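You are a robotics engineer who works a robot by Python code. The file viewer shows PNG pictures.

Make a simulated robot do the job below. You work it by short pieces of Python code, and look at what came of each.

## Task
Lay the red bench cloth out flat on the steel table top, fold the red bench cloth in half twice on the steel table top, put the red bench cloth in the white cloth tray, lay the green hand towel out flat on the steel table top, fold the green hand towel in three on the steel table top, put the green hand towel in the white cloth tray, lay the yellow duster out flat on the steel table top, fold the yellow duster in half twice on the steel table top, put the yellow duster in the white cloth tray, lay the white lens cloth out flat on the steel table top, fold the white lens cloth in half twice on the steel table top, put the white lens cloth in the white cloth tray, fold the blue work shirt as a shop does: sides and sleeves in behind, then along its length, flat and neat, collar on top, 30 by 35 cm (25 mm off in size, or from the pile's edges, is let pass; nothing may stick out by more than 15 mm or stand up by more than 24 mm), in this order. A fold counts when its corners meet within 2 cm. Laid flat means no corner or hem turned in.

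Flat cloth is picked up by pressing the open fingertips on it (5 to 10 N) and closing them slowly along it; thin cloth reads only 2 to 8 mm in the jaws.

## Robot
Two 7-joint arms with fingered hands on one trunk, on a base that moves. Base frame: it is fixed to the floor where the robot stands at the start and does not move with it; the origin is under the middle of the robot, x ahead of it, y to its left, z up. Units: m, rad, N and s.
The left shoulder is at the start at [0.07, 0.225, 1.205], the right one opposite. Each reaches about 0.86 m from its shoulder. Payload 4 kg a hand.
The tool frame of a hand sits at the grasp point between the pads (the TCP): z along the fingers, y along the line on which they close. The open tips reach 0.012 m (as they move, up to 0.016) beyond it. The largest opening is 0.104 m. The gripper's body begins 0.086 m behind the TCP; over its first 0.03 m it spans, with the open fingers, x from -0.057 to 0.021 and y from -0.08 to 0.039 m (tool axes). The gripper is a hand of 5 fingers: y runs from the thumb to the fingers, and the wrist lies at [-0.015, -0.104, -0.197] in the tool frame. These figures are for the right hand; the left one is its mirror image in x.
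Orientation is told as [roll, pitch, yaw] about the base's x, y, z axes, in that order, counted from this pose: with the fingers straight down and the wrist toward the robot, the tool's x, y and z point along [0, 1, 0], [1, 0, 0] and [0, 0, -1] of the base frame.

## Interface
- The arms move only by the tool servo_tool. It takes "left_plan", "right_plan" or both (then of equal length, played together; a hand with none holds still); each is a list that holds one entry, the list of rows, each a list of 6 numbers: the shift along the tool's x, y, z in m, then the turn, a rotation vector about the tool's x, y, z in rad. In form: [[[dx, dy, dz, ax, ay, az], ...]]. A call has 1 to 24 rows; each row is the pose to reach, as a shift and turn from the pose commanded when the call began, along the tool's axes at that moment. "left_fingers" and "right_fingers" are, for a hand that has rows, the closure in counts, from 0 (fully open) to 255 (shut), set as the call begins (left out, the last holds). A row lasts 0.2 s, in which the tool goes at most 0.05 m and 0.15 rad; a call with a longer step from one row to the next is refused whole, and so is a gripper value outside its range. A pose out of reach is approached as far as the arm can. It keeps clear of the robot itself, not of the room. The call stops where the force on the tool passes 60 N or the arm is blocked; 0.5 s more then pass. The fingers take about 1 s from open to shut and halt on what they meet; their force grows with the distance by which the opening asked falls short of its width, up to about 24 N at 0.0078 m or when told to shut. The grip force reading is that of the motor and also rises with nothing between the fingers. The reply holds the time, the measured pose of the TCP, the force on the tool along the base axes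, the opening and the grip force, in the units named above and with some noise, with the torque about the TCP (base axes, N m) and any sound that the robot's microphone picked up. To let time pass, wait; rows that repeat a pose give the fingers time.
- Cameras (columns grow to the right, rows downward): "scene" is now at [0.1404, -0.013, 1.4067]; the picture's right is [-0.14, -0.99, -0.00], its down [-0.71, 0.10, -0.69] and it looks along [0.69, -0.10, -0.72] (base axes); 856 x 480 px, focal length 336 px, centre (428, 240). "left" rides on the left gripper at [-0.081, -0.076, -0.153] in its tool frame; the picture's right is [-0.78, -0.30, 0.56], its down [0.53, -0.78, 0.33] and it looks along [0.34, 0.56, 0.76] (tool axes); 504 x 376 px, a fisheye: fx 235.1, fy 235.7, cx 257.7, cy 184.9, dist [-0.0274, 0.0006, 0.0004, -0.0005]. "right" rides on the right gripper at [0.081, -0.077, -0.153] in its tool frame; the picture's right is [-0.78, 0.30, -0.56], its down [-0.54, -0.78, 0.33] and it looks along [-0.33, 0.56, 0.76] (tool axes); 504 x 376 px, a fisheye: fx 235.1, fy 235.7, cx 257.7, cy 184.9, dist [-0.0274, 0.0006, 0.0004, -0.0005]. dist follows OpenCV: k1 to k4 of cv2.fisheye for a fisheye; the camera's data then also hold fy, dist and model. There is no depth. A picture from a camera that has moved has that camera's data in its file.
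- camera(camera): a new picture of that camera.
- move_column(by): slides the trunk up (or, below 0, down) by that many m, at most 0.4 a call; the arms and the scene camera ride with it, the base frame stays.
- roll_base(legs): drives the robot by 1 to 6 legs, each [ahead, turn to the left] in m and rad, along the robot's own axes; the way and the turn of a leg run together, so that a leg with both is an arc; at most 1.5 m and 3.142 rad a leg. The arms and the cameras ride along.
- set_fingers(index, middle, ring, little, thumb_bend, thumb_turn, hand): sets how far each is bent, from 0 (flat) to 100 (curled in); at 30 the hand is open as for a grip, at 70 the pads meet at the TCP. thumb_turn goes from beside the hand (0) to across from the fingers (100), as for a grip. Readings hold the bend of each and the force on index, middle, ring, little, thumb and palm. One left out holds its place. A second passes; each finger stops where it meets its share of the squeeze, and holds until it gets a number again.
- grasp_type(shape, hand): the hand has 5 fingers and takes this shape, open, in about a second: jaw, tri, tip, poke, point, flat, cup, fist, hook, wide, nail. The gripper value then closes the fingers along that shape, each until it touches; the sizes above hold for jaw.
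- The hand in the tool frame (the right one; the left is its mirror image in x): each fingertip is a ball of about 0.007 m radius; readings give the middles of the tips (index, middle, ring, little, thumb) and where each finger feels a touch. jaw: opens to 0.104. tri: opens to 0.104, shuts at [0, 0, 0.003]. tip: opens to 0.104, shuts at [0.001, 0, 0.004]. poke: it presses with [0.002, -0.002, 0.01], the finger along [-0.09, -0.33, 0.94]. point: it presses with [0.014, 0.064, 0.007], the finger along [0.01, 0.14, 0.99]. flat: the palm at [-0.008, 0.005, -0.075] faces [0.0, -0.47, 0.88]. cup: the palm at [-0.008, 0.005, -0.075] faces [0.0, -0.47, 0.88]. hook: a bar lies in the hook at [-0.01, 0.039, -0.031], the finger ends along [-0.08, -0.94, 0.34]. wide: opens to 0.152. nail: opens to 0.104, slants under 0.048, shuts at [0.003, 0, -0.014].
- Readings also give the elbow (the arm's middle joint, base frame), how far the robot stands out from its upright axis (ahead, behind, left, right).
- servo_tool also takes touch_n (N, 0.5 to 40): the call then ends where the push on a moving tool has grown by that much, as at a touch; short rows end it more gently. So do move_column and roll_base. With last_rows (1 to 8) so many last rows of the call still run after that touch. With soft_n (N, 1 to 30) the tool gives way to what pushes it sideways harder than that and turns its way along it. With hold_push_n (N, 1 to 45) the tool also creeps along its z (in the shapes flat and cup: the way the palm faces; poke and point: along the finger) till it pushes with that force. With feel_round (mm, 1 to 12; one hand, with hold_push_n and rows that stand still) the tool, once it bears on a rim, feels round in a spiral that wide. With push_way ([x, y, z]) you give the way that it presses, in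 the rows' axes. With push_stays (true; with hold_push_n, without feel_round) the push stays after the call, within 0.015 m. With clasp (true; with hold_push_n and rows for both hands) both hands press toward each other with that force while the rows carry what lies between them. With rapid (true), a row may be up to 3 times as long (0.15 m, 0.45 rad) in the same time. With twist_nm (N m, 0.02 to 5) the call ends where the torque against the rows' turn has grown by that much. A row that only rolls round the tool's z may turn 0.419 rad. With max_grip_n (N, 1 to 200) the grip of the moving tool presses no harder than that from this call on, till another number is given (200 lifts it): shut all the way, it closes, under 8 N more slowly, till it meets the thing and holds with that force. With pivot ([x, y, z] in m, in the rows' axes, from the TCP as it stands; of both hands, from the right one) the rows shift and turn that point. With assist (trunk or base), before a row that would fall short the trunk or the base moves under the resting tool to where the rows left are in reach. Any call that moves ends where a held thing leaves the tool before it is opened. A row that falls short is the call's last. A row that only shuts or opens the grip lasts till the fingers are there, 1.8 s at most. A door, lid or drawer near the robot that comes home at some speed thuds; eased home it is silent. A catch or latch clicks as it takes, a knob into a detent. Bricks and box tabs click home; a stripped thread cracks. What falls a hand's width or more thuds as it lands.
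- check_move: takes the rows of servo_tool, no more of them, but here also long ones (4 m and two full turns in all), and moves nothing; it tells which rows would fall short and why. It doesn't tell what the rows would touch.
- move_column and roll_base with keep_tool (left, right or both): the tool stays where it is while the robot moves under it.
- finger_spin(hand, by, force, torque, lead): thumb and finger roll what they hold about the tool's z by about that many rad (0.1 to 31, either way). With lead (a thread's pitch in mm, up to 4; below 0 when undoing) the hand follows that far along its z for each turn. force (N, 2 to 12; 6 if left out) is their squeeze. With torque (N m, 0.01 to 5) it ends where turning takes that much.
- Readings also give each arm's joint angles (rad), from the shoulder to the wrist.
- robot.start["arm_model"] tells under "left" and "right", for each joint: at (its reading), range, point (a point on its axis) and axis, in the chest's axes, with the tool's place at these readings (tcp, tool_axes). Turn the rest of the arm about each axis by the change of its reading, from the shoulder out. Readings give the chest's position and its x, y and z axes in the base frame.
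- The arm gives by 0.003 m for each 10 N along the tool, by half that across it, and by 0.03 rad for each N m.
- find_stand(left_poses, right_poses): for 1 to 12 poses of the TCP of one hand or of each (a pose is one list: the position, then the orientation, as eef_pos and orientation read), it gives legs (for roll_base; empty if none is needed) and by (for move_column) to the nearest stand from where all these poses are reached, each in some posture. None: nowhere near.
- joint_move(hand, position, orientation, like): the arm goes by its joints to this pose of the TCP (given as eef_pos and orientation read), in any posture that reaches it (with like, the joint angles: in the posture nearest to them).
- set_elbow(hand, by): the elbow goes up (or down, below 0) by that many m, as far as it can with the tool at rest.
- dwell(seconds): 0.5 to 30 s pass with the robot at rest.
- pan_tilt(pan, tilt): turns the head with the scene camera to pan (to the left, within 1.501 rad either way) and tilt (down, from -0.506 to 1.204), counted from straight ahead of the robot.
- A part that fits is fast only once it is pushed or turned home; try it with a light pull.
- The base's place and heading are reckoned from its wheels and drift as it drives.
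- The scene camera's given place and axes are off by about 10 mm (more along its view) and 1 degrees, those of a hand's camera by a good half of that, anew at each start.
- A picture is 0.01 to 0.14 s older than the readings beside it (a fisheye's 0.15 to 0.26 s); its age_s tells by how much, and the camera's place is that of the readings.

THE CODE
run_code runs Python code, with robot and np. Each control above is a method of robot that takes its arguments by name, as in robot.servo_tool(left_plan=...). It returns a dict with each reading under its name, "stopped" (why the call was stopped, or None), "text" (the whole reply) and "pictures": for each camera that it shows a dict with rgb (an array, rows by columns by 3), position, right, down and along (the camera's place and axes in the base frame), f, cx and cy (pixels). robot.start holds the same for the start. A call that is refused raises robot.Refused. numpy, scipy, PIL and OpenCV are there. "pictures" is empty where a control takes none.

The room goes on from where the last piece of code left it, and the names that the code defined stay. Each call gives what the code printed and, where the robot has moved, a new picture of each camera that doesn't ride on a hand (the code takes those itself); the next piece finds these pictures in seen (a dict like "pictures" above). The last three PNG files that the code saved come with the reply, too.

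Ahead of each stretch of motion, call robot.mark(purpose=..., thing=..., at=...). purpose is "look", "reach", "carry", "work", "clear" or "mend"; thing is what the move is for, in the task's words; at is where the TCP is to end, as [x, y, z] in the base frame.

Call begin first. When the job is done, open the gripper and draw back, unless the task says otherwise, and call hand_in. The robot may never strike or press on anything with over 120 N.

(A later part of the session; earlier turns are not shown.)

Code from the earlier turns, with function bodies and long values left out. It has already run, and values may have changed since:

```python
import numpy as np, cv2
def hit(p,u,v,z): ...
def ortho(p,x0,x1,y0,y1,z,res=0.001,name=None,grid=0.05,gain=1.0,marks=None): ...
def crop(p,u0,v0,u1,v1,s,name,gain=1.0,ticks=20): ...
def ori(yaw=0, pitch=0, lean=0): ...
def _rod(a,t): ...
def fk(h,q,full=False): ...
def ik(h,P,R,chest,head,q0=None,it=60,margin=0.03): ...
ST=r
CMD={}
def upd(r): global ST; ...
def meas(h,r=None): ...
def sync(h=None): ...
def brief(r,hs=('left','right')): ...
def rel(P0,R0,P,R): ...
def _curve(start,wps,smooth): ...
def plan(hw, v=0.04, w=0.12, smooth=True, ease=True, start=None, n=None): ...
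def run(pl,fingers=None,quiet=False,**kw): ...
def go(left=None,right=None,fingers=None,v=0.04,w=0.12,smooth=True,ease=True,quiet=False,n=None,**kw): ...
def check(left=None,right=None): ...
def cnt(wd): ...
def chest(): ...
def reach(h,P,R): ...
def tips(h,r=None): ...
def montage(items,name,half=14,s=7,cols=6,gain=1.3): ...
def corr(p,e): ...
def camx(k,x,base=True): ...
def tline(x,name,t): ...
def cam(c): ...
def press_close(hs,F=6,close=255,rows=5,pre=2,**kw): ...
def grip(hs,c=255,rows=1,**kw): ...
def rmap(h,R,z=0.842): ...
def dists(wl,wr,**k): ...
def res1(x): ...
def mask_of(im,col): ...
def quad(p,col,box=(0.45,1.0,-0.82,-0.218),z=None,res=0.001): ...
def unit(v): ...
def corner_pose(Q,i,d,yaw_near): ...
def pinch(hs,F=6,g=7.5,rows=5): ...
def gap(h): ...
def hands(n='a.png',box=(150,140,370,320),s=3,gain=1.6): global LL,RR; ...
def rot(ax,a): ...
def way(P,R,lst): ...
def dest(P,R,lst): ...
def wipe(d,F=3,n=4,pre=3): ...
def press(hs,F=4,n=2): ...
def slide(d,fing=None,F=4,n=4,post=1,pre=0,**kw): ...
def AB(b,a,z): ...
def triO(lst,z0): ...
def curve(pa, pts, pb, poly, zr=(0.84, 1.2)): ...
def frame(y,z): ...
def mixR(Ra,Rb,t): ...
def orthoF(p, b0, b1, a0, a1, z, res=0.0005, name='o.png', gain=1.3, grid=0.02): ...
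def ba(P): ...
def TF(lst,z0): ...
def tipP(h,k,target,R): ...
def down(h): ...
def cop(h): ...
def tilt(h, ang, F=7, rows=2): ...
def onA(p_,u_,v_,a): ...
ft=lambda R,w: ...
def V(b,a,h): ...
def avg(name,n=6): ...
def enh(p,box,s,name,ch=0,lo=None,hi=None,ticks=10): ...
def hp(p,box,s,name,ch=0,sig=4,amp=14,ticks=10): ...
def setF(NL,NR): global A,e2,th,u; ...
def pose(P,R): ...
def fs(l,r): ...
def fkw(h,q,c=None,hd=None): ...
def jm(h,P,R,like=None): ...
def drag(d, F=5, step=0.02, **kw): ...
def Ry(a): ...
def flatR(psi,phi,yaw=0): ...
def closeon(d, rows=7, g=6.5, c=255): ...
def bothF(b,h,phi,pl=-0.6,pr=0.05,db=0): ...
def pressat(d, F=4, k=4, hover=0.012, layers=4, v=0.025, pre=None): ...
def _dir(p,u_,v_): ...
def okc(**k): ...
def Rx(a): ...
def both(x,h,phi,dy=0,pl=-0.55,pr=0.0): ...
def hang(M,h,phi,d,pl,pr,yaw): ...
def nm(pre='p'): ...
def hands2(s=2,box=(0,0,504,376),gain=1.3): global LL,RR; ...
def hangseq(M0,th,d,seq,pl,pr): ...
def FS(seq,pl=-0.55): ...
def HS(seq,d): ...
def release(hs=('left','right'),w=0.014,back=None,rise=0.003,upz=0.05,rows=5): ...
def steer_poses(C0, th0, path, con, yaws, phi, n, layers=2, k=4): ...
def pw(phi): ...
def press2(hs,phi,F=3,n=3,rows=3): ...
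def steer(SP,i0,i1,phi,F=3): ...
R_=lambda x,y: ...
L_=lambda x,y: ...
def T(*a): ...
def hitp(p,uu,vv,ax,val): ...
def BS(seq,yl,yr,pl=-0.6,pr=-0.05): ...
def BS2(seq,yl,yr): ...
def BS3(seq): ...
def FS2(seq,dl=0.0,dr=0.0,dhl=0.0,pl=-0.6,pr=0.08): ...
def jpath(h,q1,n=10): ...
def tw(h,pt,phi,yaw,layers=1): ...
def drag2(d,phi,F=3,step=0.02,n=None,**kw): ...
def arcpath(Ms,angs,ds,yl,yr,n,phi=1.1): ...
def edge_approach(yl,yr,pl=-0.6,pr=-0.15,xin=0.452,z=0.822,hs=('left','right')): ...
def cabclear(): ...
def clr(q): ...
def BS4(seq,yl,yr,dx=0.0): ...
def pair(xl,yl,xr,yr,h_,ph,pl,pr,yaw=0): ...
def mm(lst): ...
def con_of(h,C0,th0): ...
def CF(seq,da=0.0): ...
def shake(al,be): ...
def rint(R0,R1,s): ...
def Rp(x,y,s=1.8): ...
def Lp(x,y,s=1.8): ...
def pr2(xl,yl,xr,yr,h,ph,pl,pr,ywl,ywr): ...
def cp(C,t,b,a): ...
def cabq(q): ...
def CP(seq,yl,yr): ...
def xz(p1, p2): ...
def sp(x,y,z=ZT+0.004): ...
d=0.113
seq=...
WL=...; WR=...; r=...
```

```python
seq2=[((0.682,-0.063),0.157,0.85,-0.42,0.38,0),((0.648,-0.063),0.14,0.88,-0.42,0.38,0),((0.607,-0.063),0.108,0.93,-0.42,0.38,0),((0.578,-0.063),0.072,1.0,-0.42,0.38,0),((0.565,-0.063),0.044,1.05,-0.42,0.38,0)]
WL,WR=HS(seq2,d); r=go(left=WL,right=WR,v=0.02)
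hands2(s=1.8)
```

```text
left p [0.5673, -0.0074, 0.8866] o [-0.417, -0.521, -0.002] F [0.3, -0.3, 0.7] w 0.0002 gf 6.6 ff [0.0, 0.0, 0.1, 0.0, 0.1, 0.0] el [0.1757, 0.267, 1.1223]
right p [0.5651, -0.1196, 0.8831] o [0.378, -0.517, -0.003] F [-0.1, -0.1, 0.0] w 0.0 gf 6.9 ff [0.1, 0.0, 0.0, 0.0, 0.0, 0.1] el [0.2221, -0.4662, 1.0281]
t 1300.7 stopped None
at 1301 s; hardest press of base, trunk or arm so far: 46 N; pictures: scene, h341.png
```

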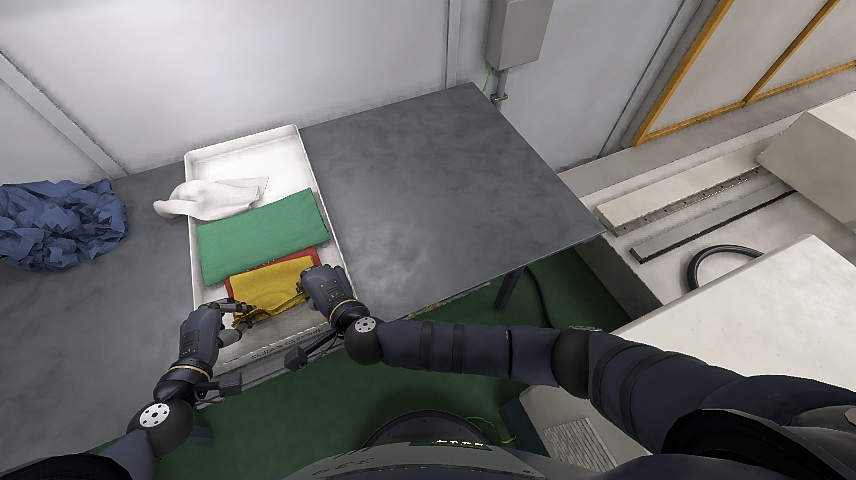

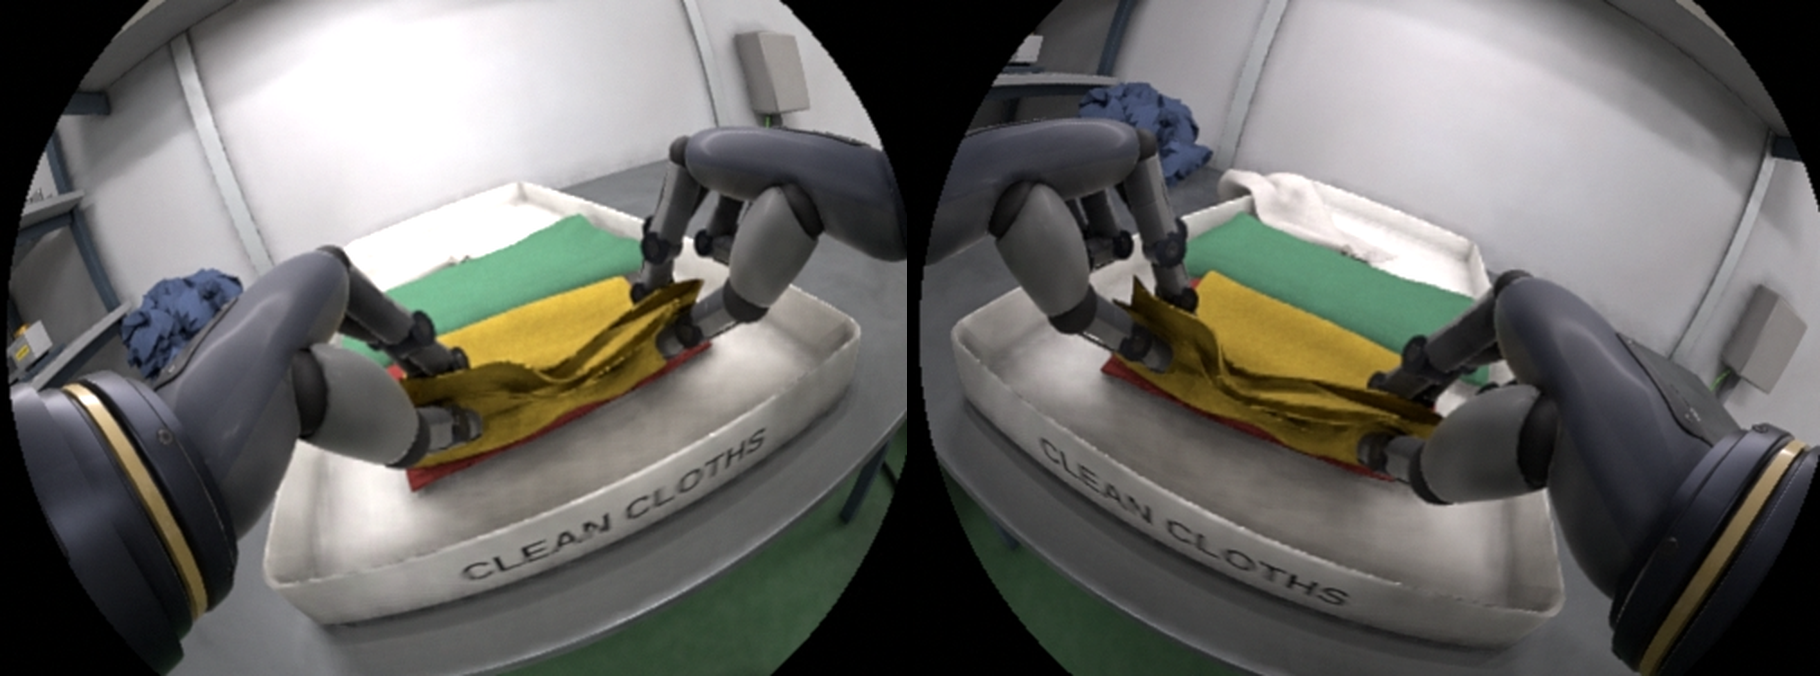

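```python
robot.mark(purpose='clear',thing='yellow duster',at=[0.50,-0.063,0.96])
release(w=0.024,rise=0.005)
PL,RL=CMD['left']; PR,RR_=CMD['right']
r=go(left=[(PL+np.array([-0.022,0.006,0.008]),RL),(PL+np.array([-0.045,0.014,0.028]),RL),(PL+np.array([-0.06,0.025,0.07]),RL)],
     right=[(PR+np.array([-0.022,-0.006,0.008]),RR_),(PR+np.array([-0.045,-0.014,0.028]),RR_),(PR+np.array([-0.06,-0.025,0.07]),RR_)],v=0.018)
hands2(s=1.8)
```

```text
[[0.0416, 0.0413], [0.0405, 0.0397]]
left p [0.5077, 0.018, 0.9628] o [-0.415, -0.521, -0.002] F [-0.3, 0.4, 0.2] w 0.0274 gf 0.0 ff [0.1, 0.0, 0.0, 0.0, 0.1, 0.0] el [0.1279, 0.299, 1.2041]
right p [0.5053, -0.1466, 0.958] o [0.378, -0.517, -0.002] F [0.0, 0.6, -0.3] w 0.0263 gf 0.0 ff [0.0, 0.0, 0.1, 0.1, 0.1, 0.0] el [0.1991, -0.5179, 1.0335]
t 1304.4 stopped None
at 1304 s; hardest press of base, trunk or arm so far: 46 N; pictures: scene, h342.png
```

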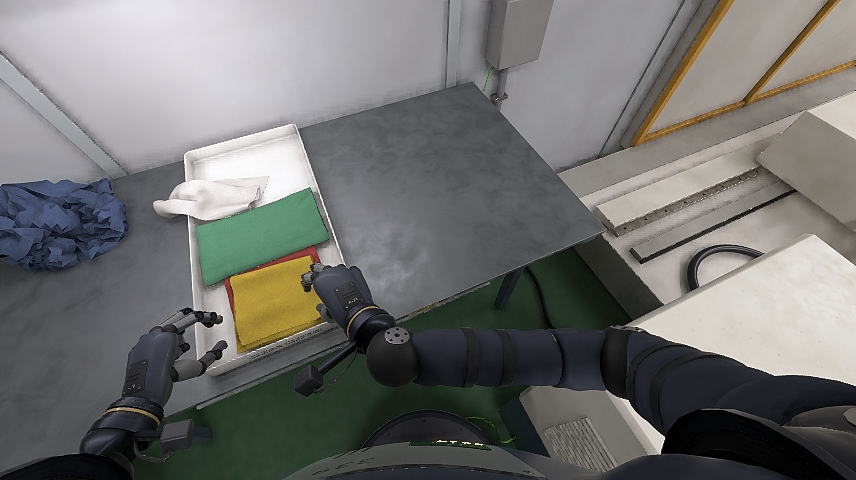

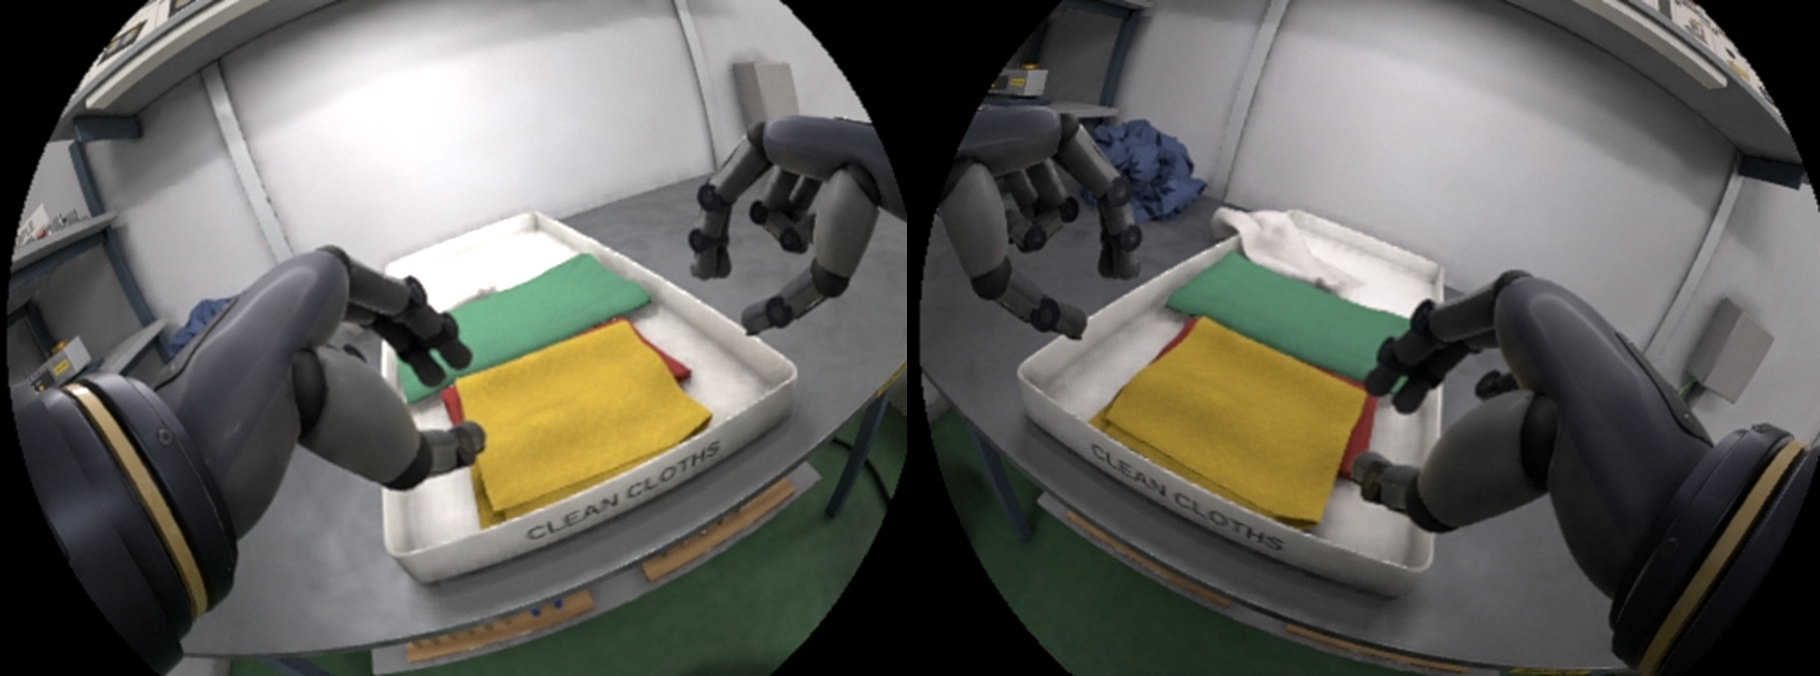

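```python
LL=avg('left',4); RR=avg('right',4); S=avg('scene',4)
crop(LL,250,255,320,305,14,nm('c'),gain=1.5); crop(RR,90,210,150,260,14,nm('c'),gain=1.9); crop(S,220,310,280,365,14,nm('c'),gain=1.3)
```

```text
at 1304 s; hardest press of base, trunk or arm so far: 46 N; pictures: c343.png, c344.png, c345.png
```

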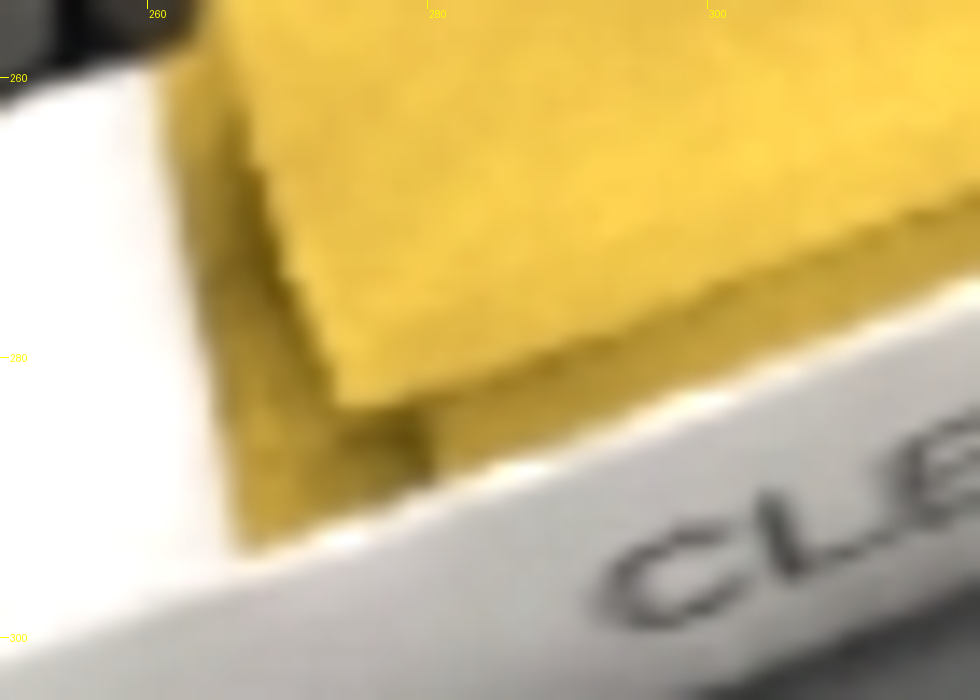

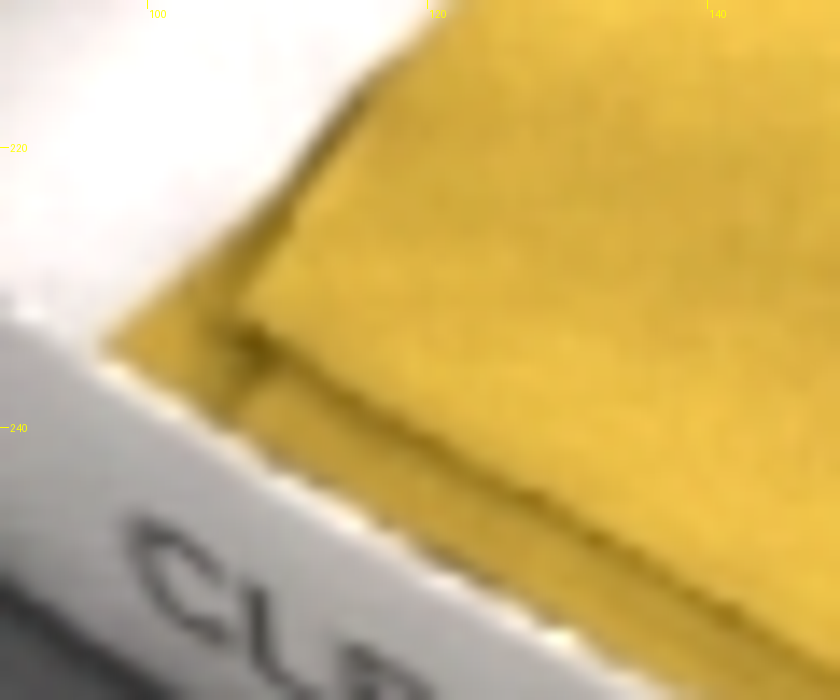

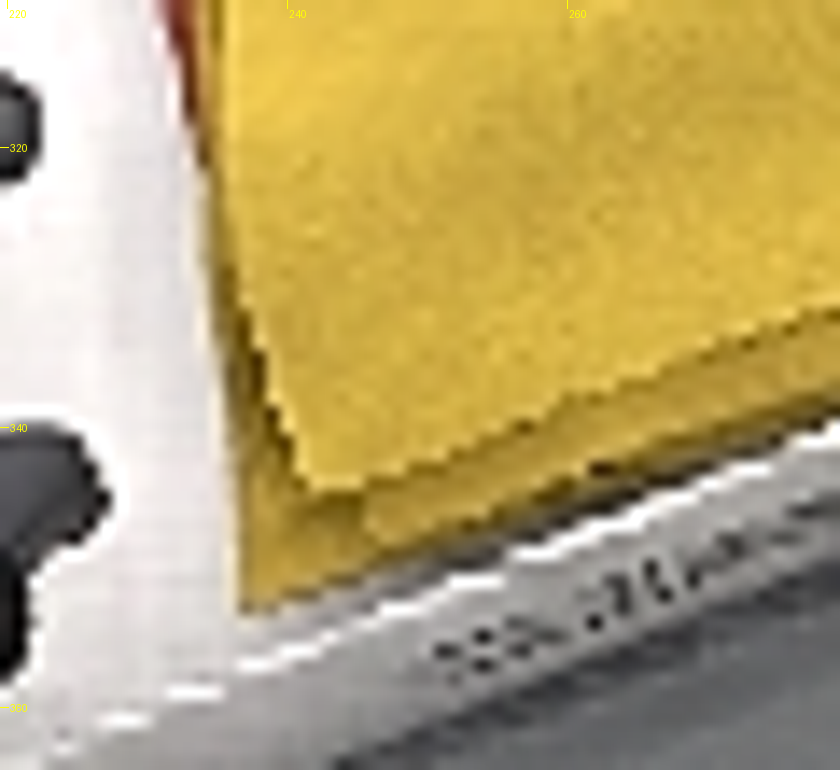

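```python
A_=T((LL,273.6,283.5),(RR,106,231.3),(S,241.7,344.8))
D_=hit(S,236.8,353.5,0.8465); B_=hit(S,246.8,348.8,0.8495)
print(A_,D_,B_); 
for p,q in ((A_,D_),(A_,B_),(B_,D_)): print(np.linalg.norm((p-q)[:2]).round(4),np.linalg.norm(p-q).round(4))
print(hit(S,241.7,344.8,A_[2]), hit(LL,266.5,294,0.8465), hit(LL,280.5,289,0.8495))
crop(LL,360,200,420,255,14,nm('c'),gain=1.5); crop(RR,190,265,250,305,14,nm('c'),gain=1.9)
```

```text
[0.5253 0.0269 0.849 ] [0.0002, 0.0003, 0.0005]
[0.5253 0.0269 0.849 ] [0.5133 0.0381 0.8465] [0.5131 0.0182 0.8495]
0.0165 0.0167
0.0149 0.0149
0.0199 0.0202
[0.5253 0.0264 0.849 ] [0.5153 0.0391 0.8465] [0.513  0.021  0.8495]
at 1304 s; hardest press of base, trunk or arm so far: 46 N; pictures: c346.png, c347.png
```

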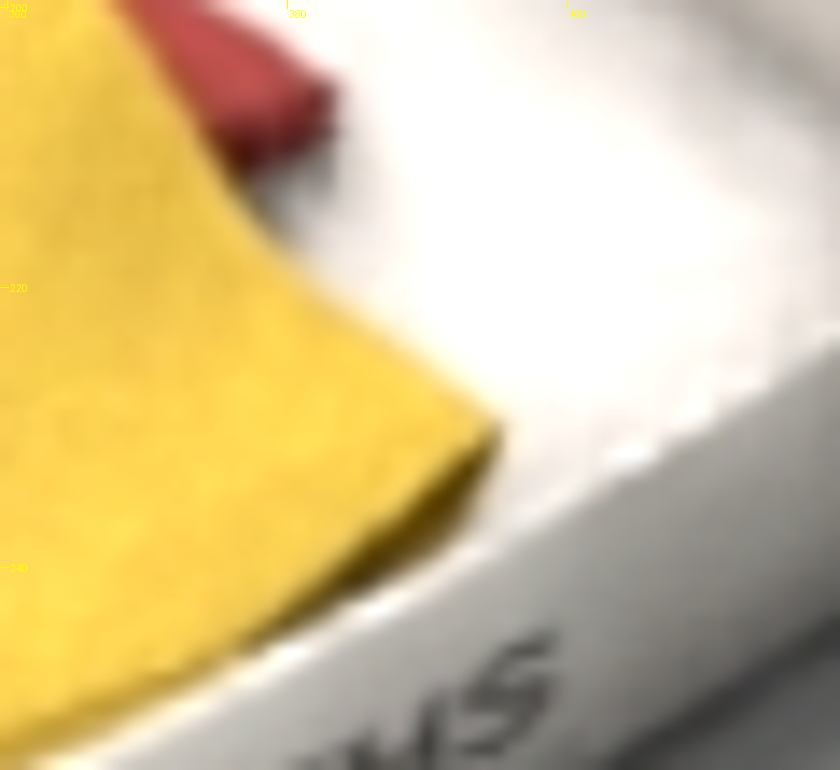

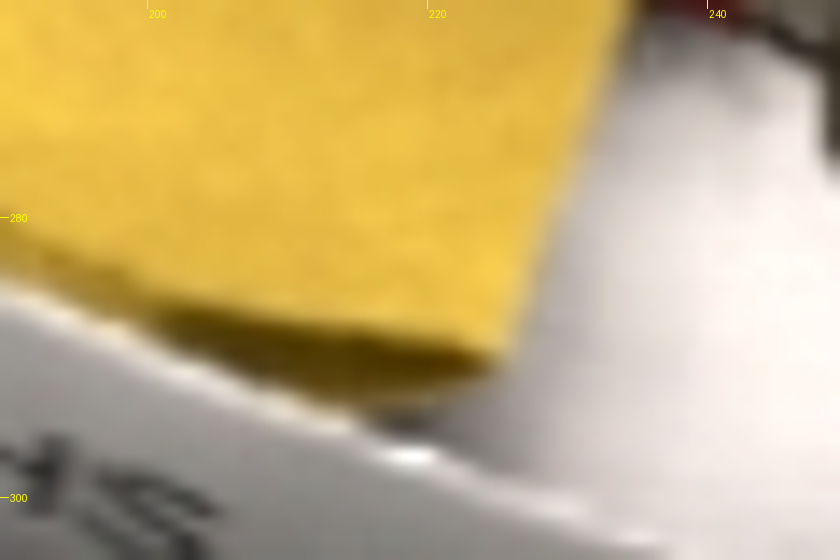

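```python
robot.mark(purpose='look',thing='yellow duster',at=[0.57,0.075,0.91])
Lw=[(np.array([0.575,0.075,0.925]),flatR(0,1.5,-0.45))]
print(okc(left=Lw)); r=go(left=Lw,v=0.03)
LL=avg('left',5); print(LL['position']); ortho(LL,0.495,0.575,-0.02,0.06,0.848,res=0.0001,name=nm('o'),grid=0.01,gain=1.1); crop(LL,200,150,504,376,4,nm('c'))
```

```text
True
left p [0.5755, 0.0757, 0.9248] o [-0.007, -0.072, -0.455] F [-0.4, 0.5, -0.5] w 0.0274 gf 0.0 ff [0.0, 0.0, 0.1, 0.0, 0.0, 0.1] el [0.2959, 0.3358, 1.2748]
t 1306.4 stopped None 
[0.449  0.0409 1.0742]
at 1306 s; hardest press of base, trunk or arm so far: 46 N; pictures: scene, o348.png, c349.png
```

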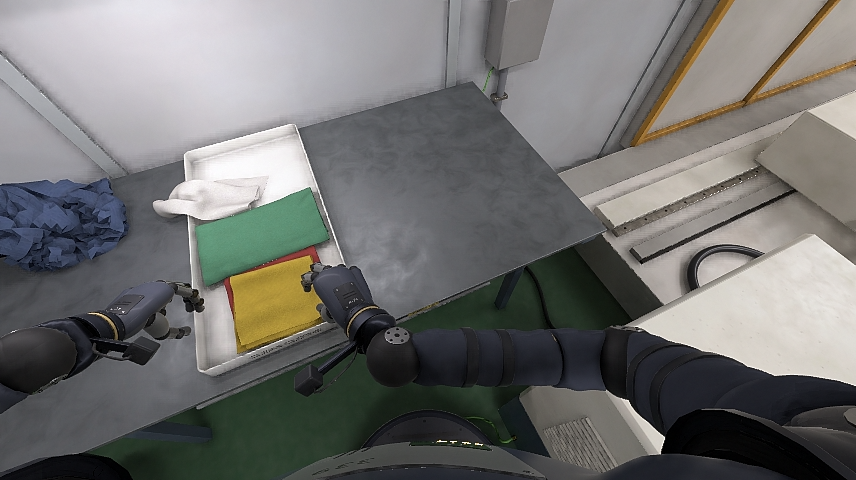

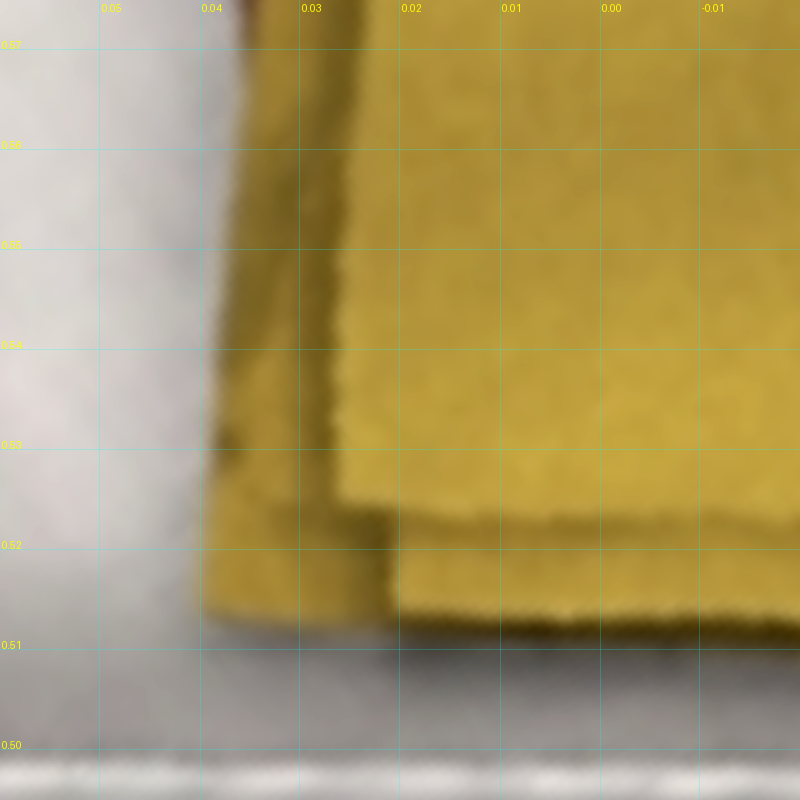

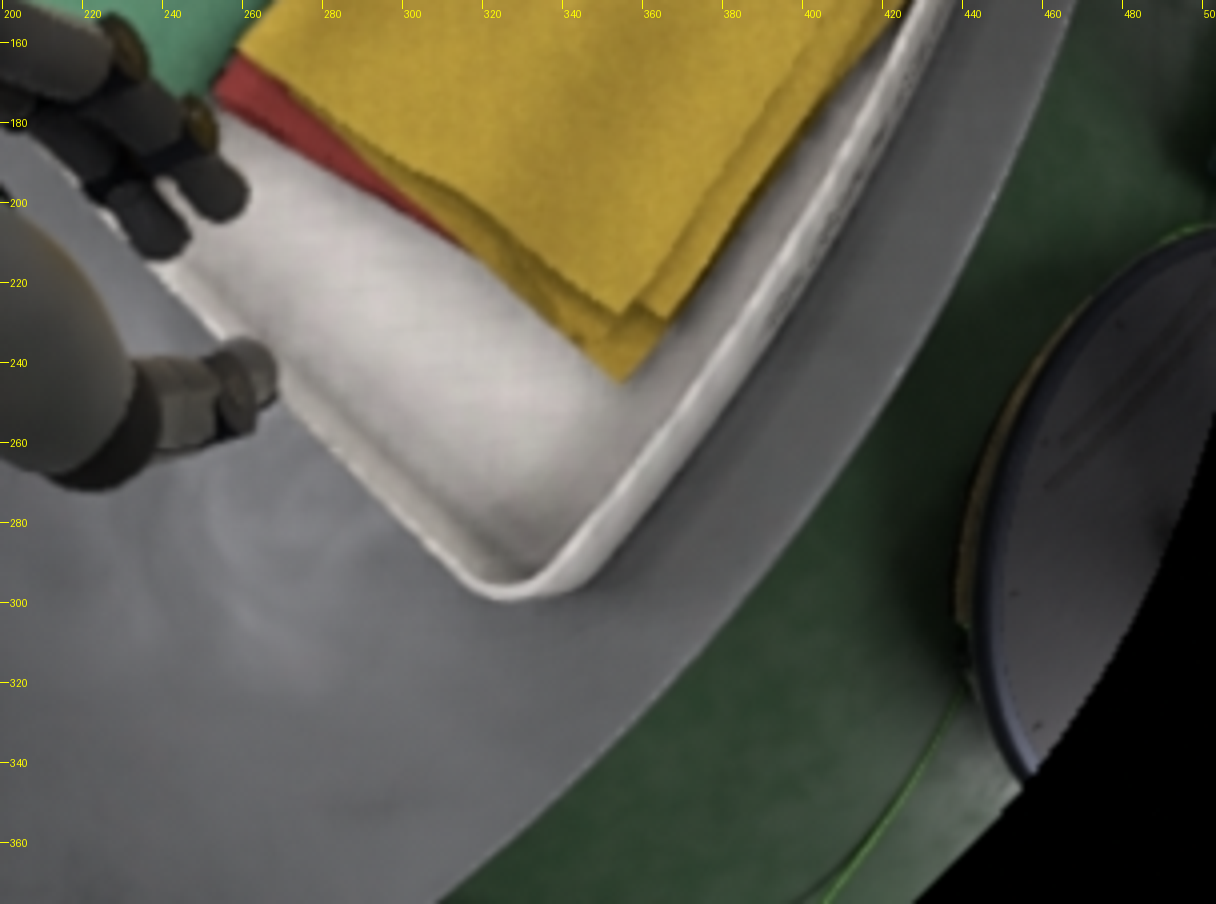

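```python
ortho(LL,0.495,0.70,-0.17,0.06,0.849,res=0.0002,name=nm('o'),grid=0.02,gain=1.3)
RR=avg('right',5); ortho(RR,0.495,0.70,-0.17,0.06,0.852,res=0.0002,name=nm('o'),grid=0.02,gain=1.6)
T((LL,395,230),(RR,225,290)) if False else None
```

```text
at 1306 s; hardest press of base, trunk or arm so far: 46 N; pictures: o350.png, o351.png
```

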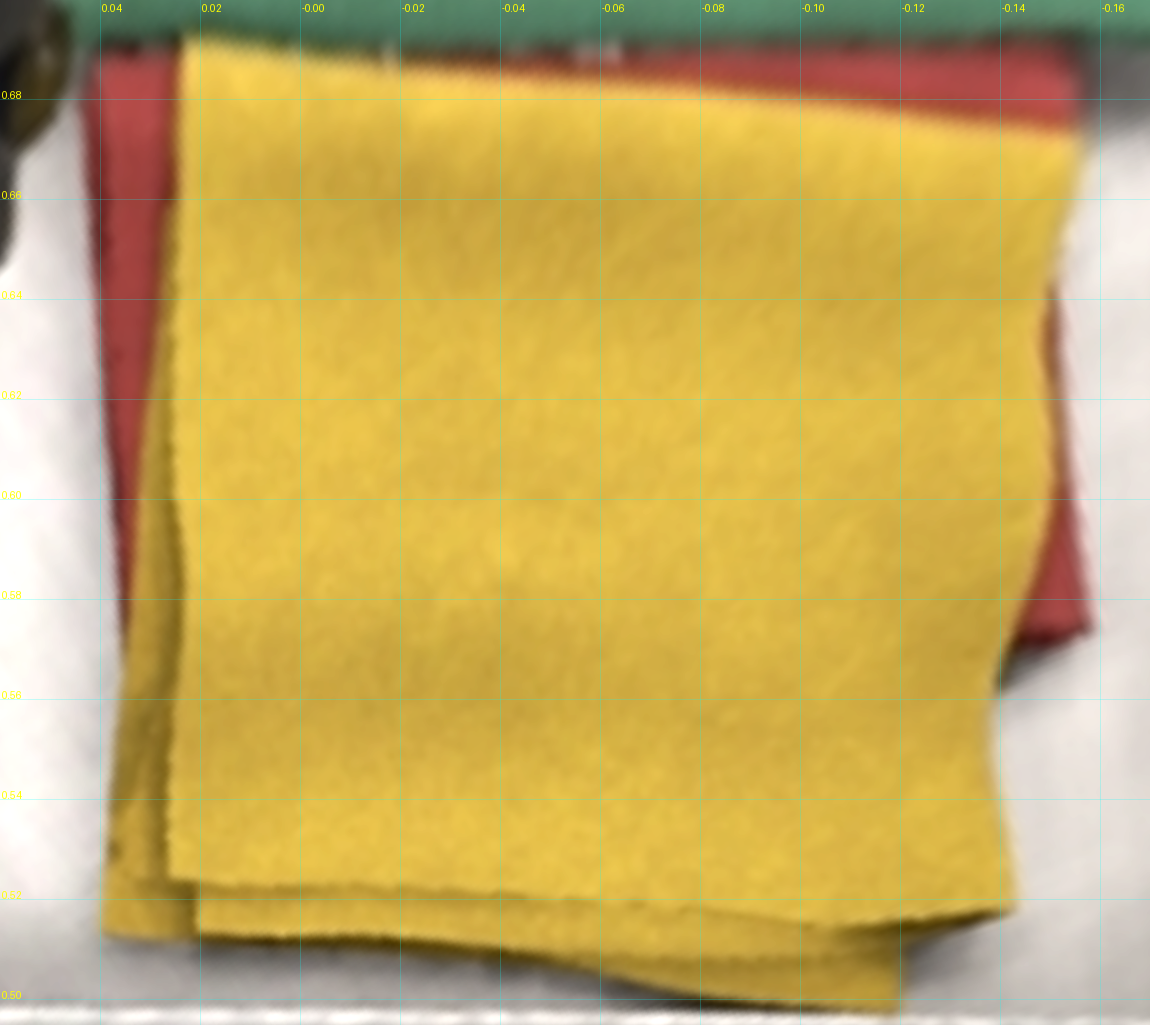

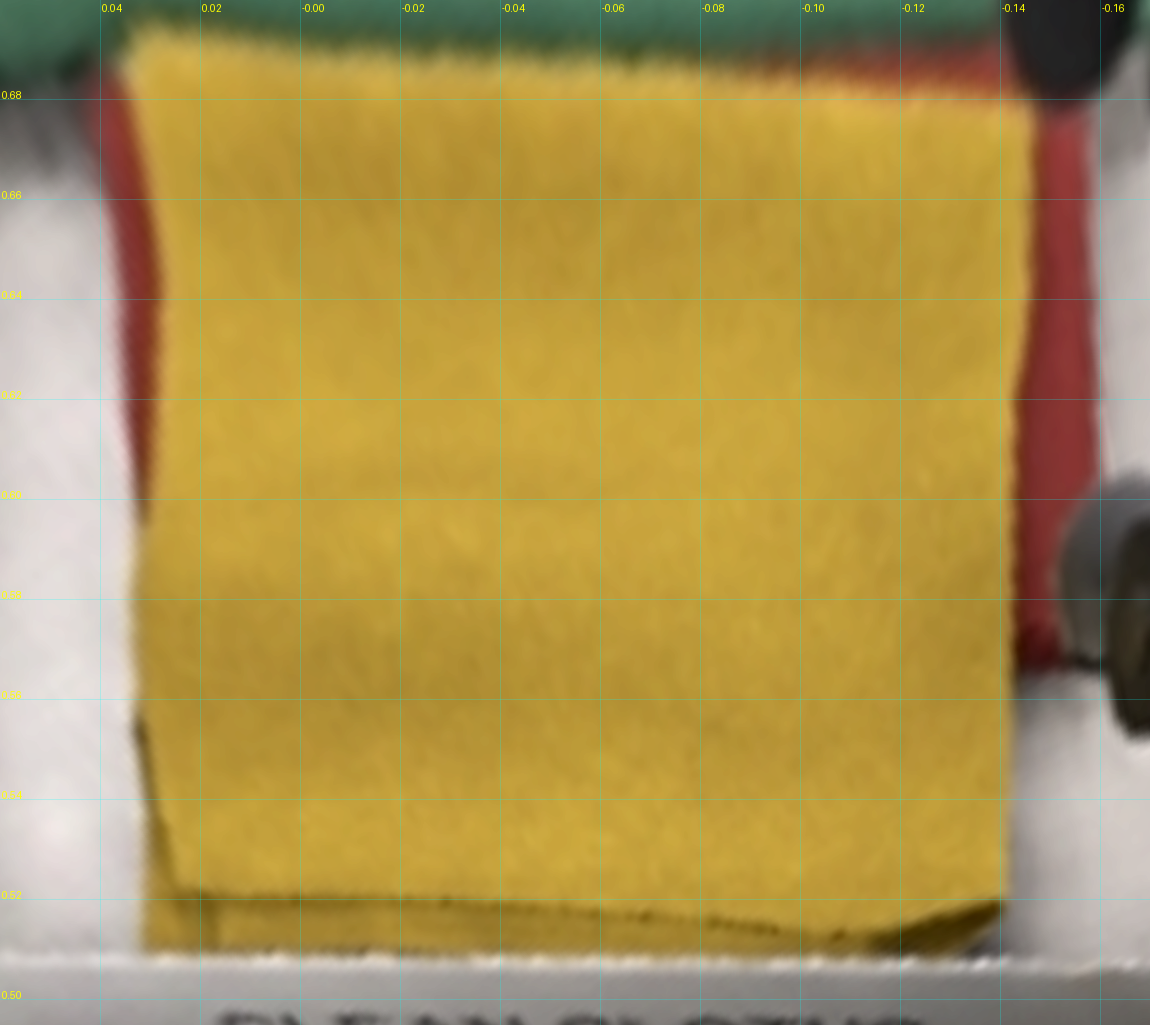

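```python
robot.mark(purpose='mend',thing='yellow duster',at=[0.555,-0.13,0.86])
r=upd(robot.set_fingers(index=100,middle=100,hand='right')); sync(); print(ST['right_fingertips'],ST['right_bend'])
ph=1.42; Rp_=flatR(0,ph,0.35)
Pt=tipP('right',4,[0.546,-0.1345,0.880],Rp_)
Rw=[(Pt+np.array([-0.01,0,0.025]),Rp_),(Pt,Rp_)]
print(okc(right=Rw)); r=go(right=Rw,v=0.025); print(tips('right'))
hands2(s=1.8)
```

```text
[[0.0064, 0.0057, -0.0016], [-0.0088, 0.006, -0.003], [-0.0251, -0.0071, -0.0548], [-0.0362, -0.0084, -0.0617], [0.0, -0.0203, 0.0024]] [73.0, 72.0, 95.0, 96.0, 62.0, 100.0]
True
right p [0.565, -0.1255, 0.8856] o [-0.004, -0.157, 0.353] F [-0.4, -0.4, -0.1] w 0.008 gf 0.1 ff [0.0, 0.0, 0.0, 0.1, 0.1, 0.0] el [0.3062, -0.4629, 1.0844]
t 1309.8 stopped None 
[[ 0.5471 -0.1276  0.9023]
 [ 0.5503 -0.1409  0.9047]
 [ 0.559  -0.1542  0.9387]
 [ 0.5606 -0.1654  0.9454]
 [ 0.5458 -0.1327  0.8787]]
at 1310 s; hardest press of base, trunk or arm so far: 46 N; pictures: scene, h352.png
```

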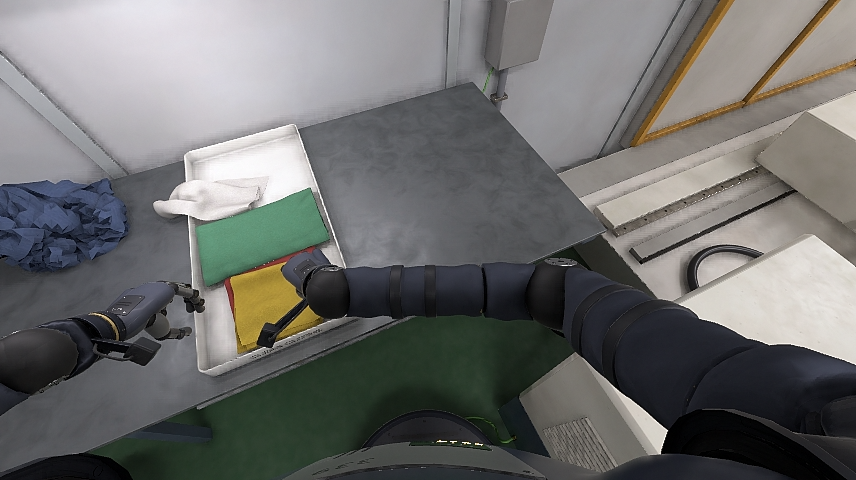

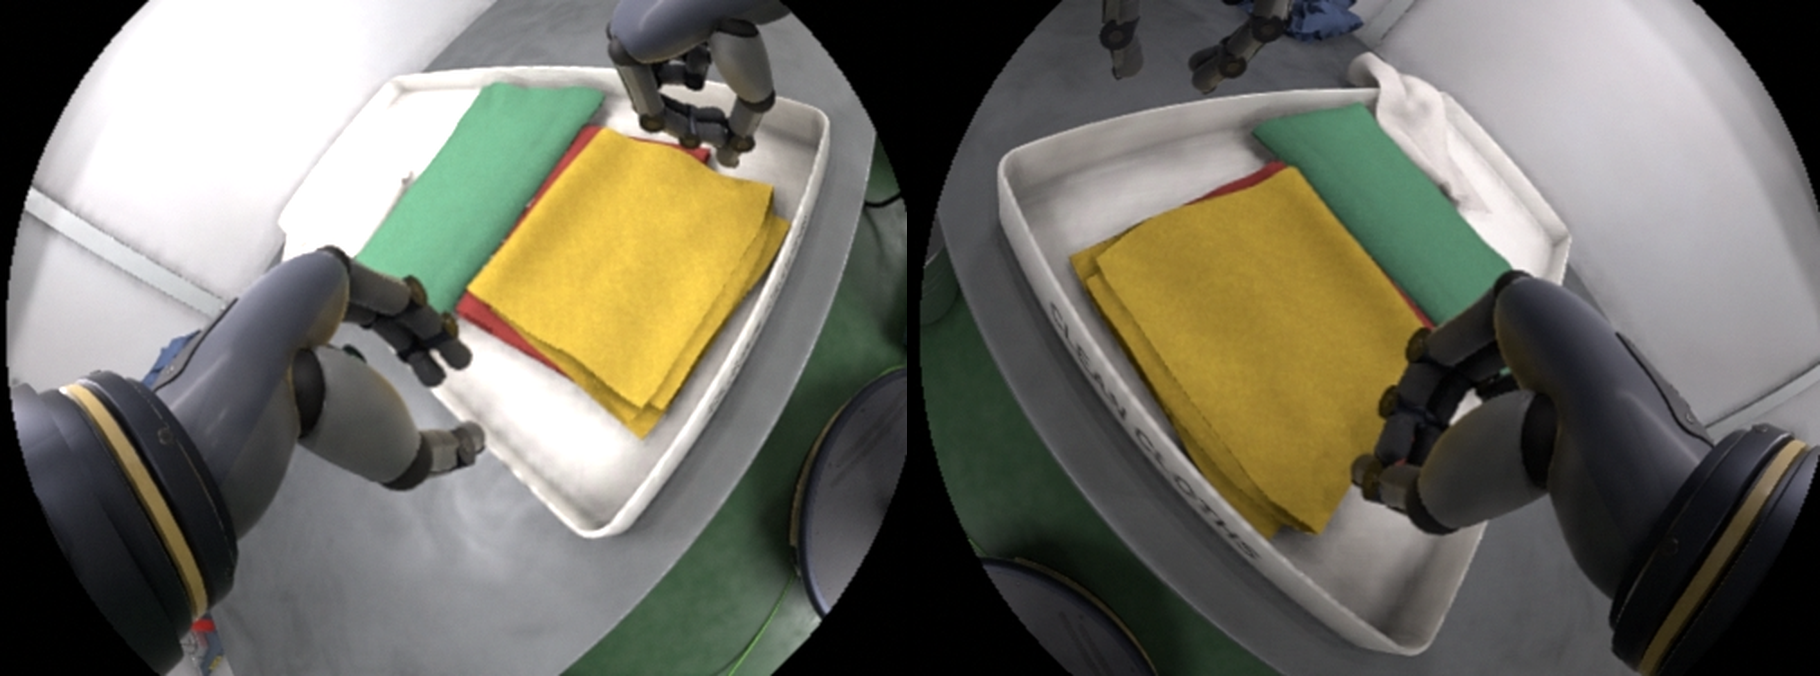

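```python
LL=avg('left',3); RR=avg('right',3)
T(Lp(773,185),Rp(1322,533)); T(Lp(789,221),Rp(1272,540)); T(Lp(640,406),Rp(1098,258)); T(Lp(641,436),Rp(1071,258))
print([hit(*q,0.858).round(4) for q in (Rp(1340,500),Rp(1352,480))])
ortho(RR,0.49,0.60,-0.17,-0.08,0.853,res=0.00012,name=nm('o'),grid=0.01,gain=2.0)
```

```text
[ 0.5172 -0.1412  0.8566] [0.0006, 0.0006]
[ 0.502  -0.1288  0.843 ] [0.0015, 0.0015]
[0.5241 0.0235 0.8521] [0.0, 0.0]
[0.5156 0.0362 0.8435] [0.0004, 0.0004]
[array([ 0.5361, -0.1385,  0.858 ]), array([ 0.5487, -0.1375,  0.858 ])]
at 1310 s; hardest press of base, trunk or arm so far: 46 N; pictures: o353.png
```

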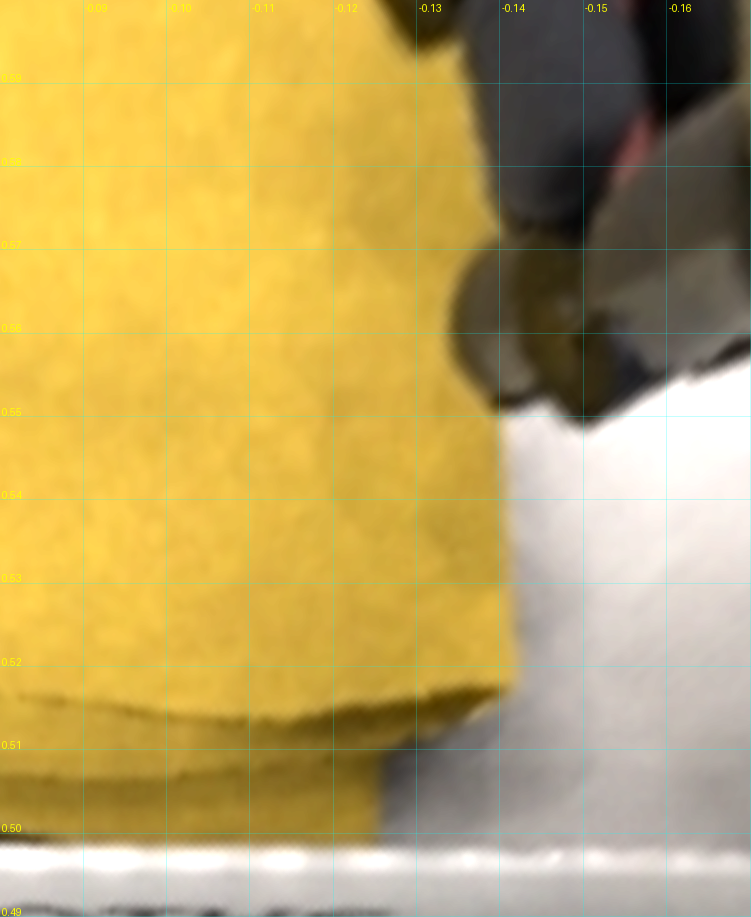

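```python
ph=1.45; Rp_=flatR(0,ph,1.2)
Rw=[(tipP('right',4,[0.529,-0.137,0.874],Rp_),Rp_),(tipP('right',4,[0.529,-0.137,0.856],Rp_),Rp_)]
ok_=okc(right=Rw); print(ok_)
if ok_:
    r=go(right=Rw[:1],v=0.02); e_=np.array([0.529,-0.137,0])-tips('right')[4]*[1,1,0]; print(e_)
    r=go(right=[(Rw[1][0]+e_,Rp_)],v=0.008); print(tips('right')[4])
    press2(('right',),ph,F=2.5); print(tips('right')[4])
    LL=avg('left',3); ortho(LL,0.495,0.70,-0.17,0.06,0.849,res=0.0002,name=nm('o'),grid=0.02,gain=1.3); hands2(s=1.8)
```

```text
True
right p [0.5369, -0.1154, 0.88] o [-0.006, -0.125, 1.201] F [-1.2, 0.5, 0.6] w 0.015 gf 0.1 ff [0.1, 0.0, 0.0, 0.0, 0.0, 0.1] el [0.3755, -0.488, 1.1951]
t 1312.3 stopped None 
[-0.0005 -0.0017  0.    ]
right p [0.5346, -0.1188, 0.863] o [-0.005, -0.124, 1.199] F [0.3, 0.7, -0.6] w 0.0198 gf 0.1 ff [0.0, 0.0, 0.0, 0.0, 0.0, 0.0] el [0.3619, -0.4901, 1.1735]
t 1313.9 stopped None 
[ 0.5272 -0.1387  0.8572]
press [([0.5357, -0.1181, 0.8607], [0.3, -0.1, 0.9], [0.0, 0.0, 0.1, 0.1, 0.0, 0.0])]
press [([0.5358, -0.1181, 0.8604], [-0.5, -0.7, 2.9], [0.0, 0.1, 0.0, 0.0, 0.0, 0.0])]
[ 0.5284 -0.138   0.8546]
at 1316 s; hardest press of base, trunk or arm so far: 46 N; pictures: scene, o354.png, h355.png
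```

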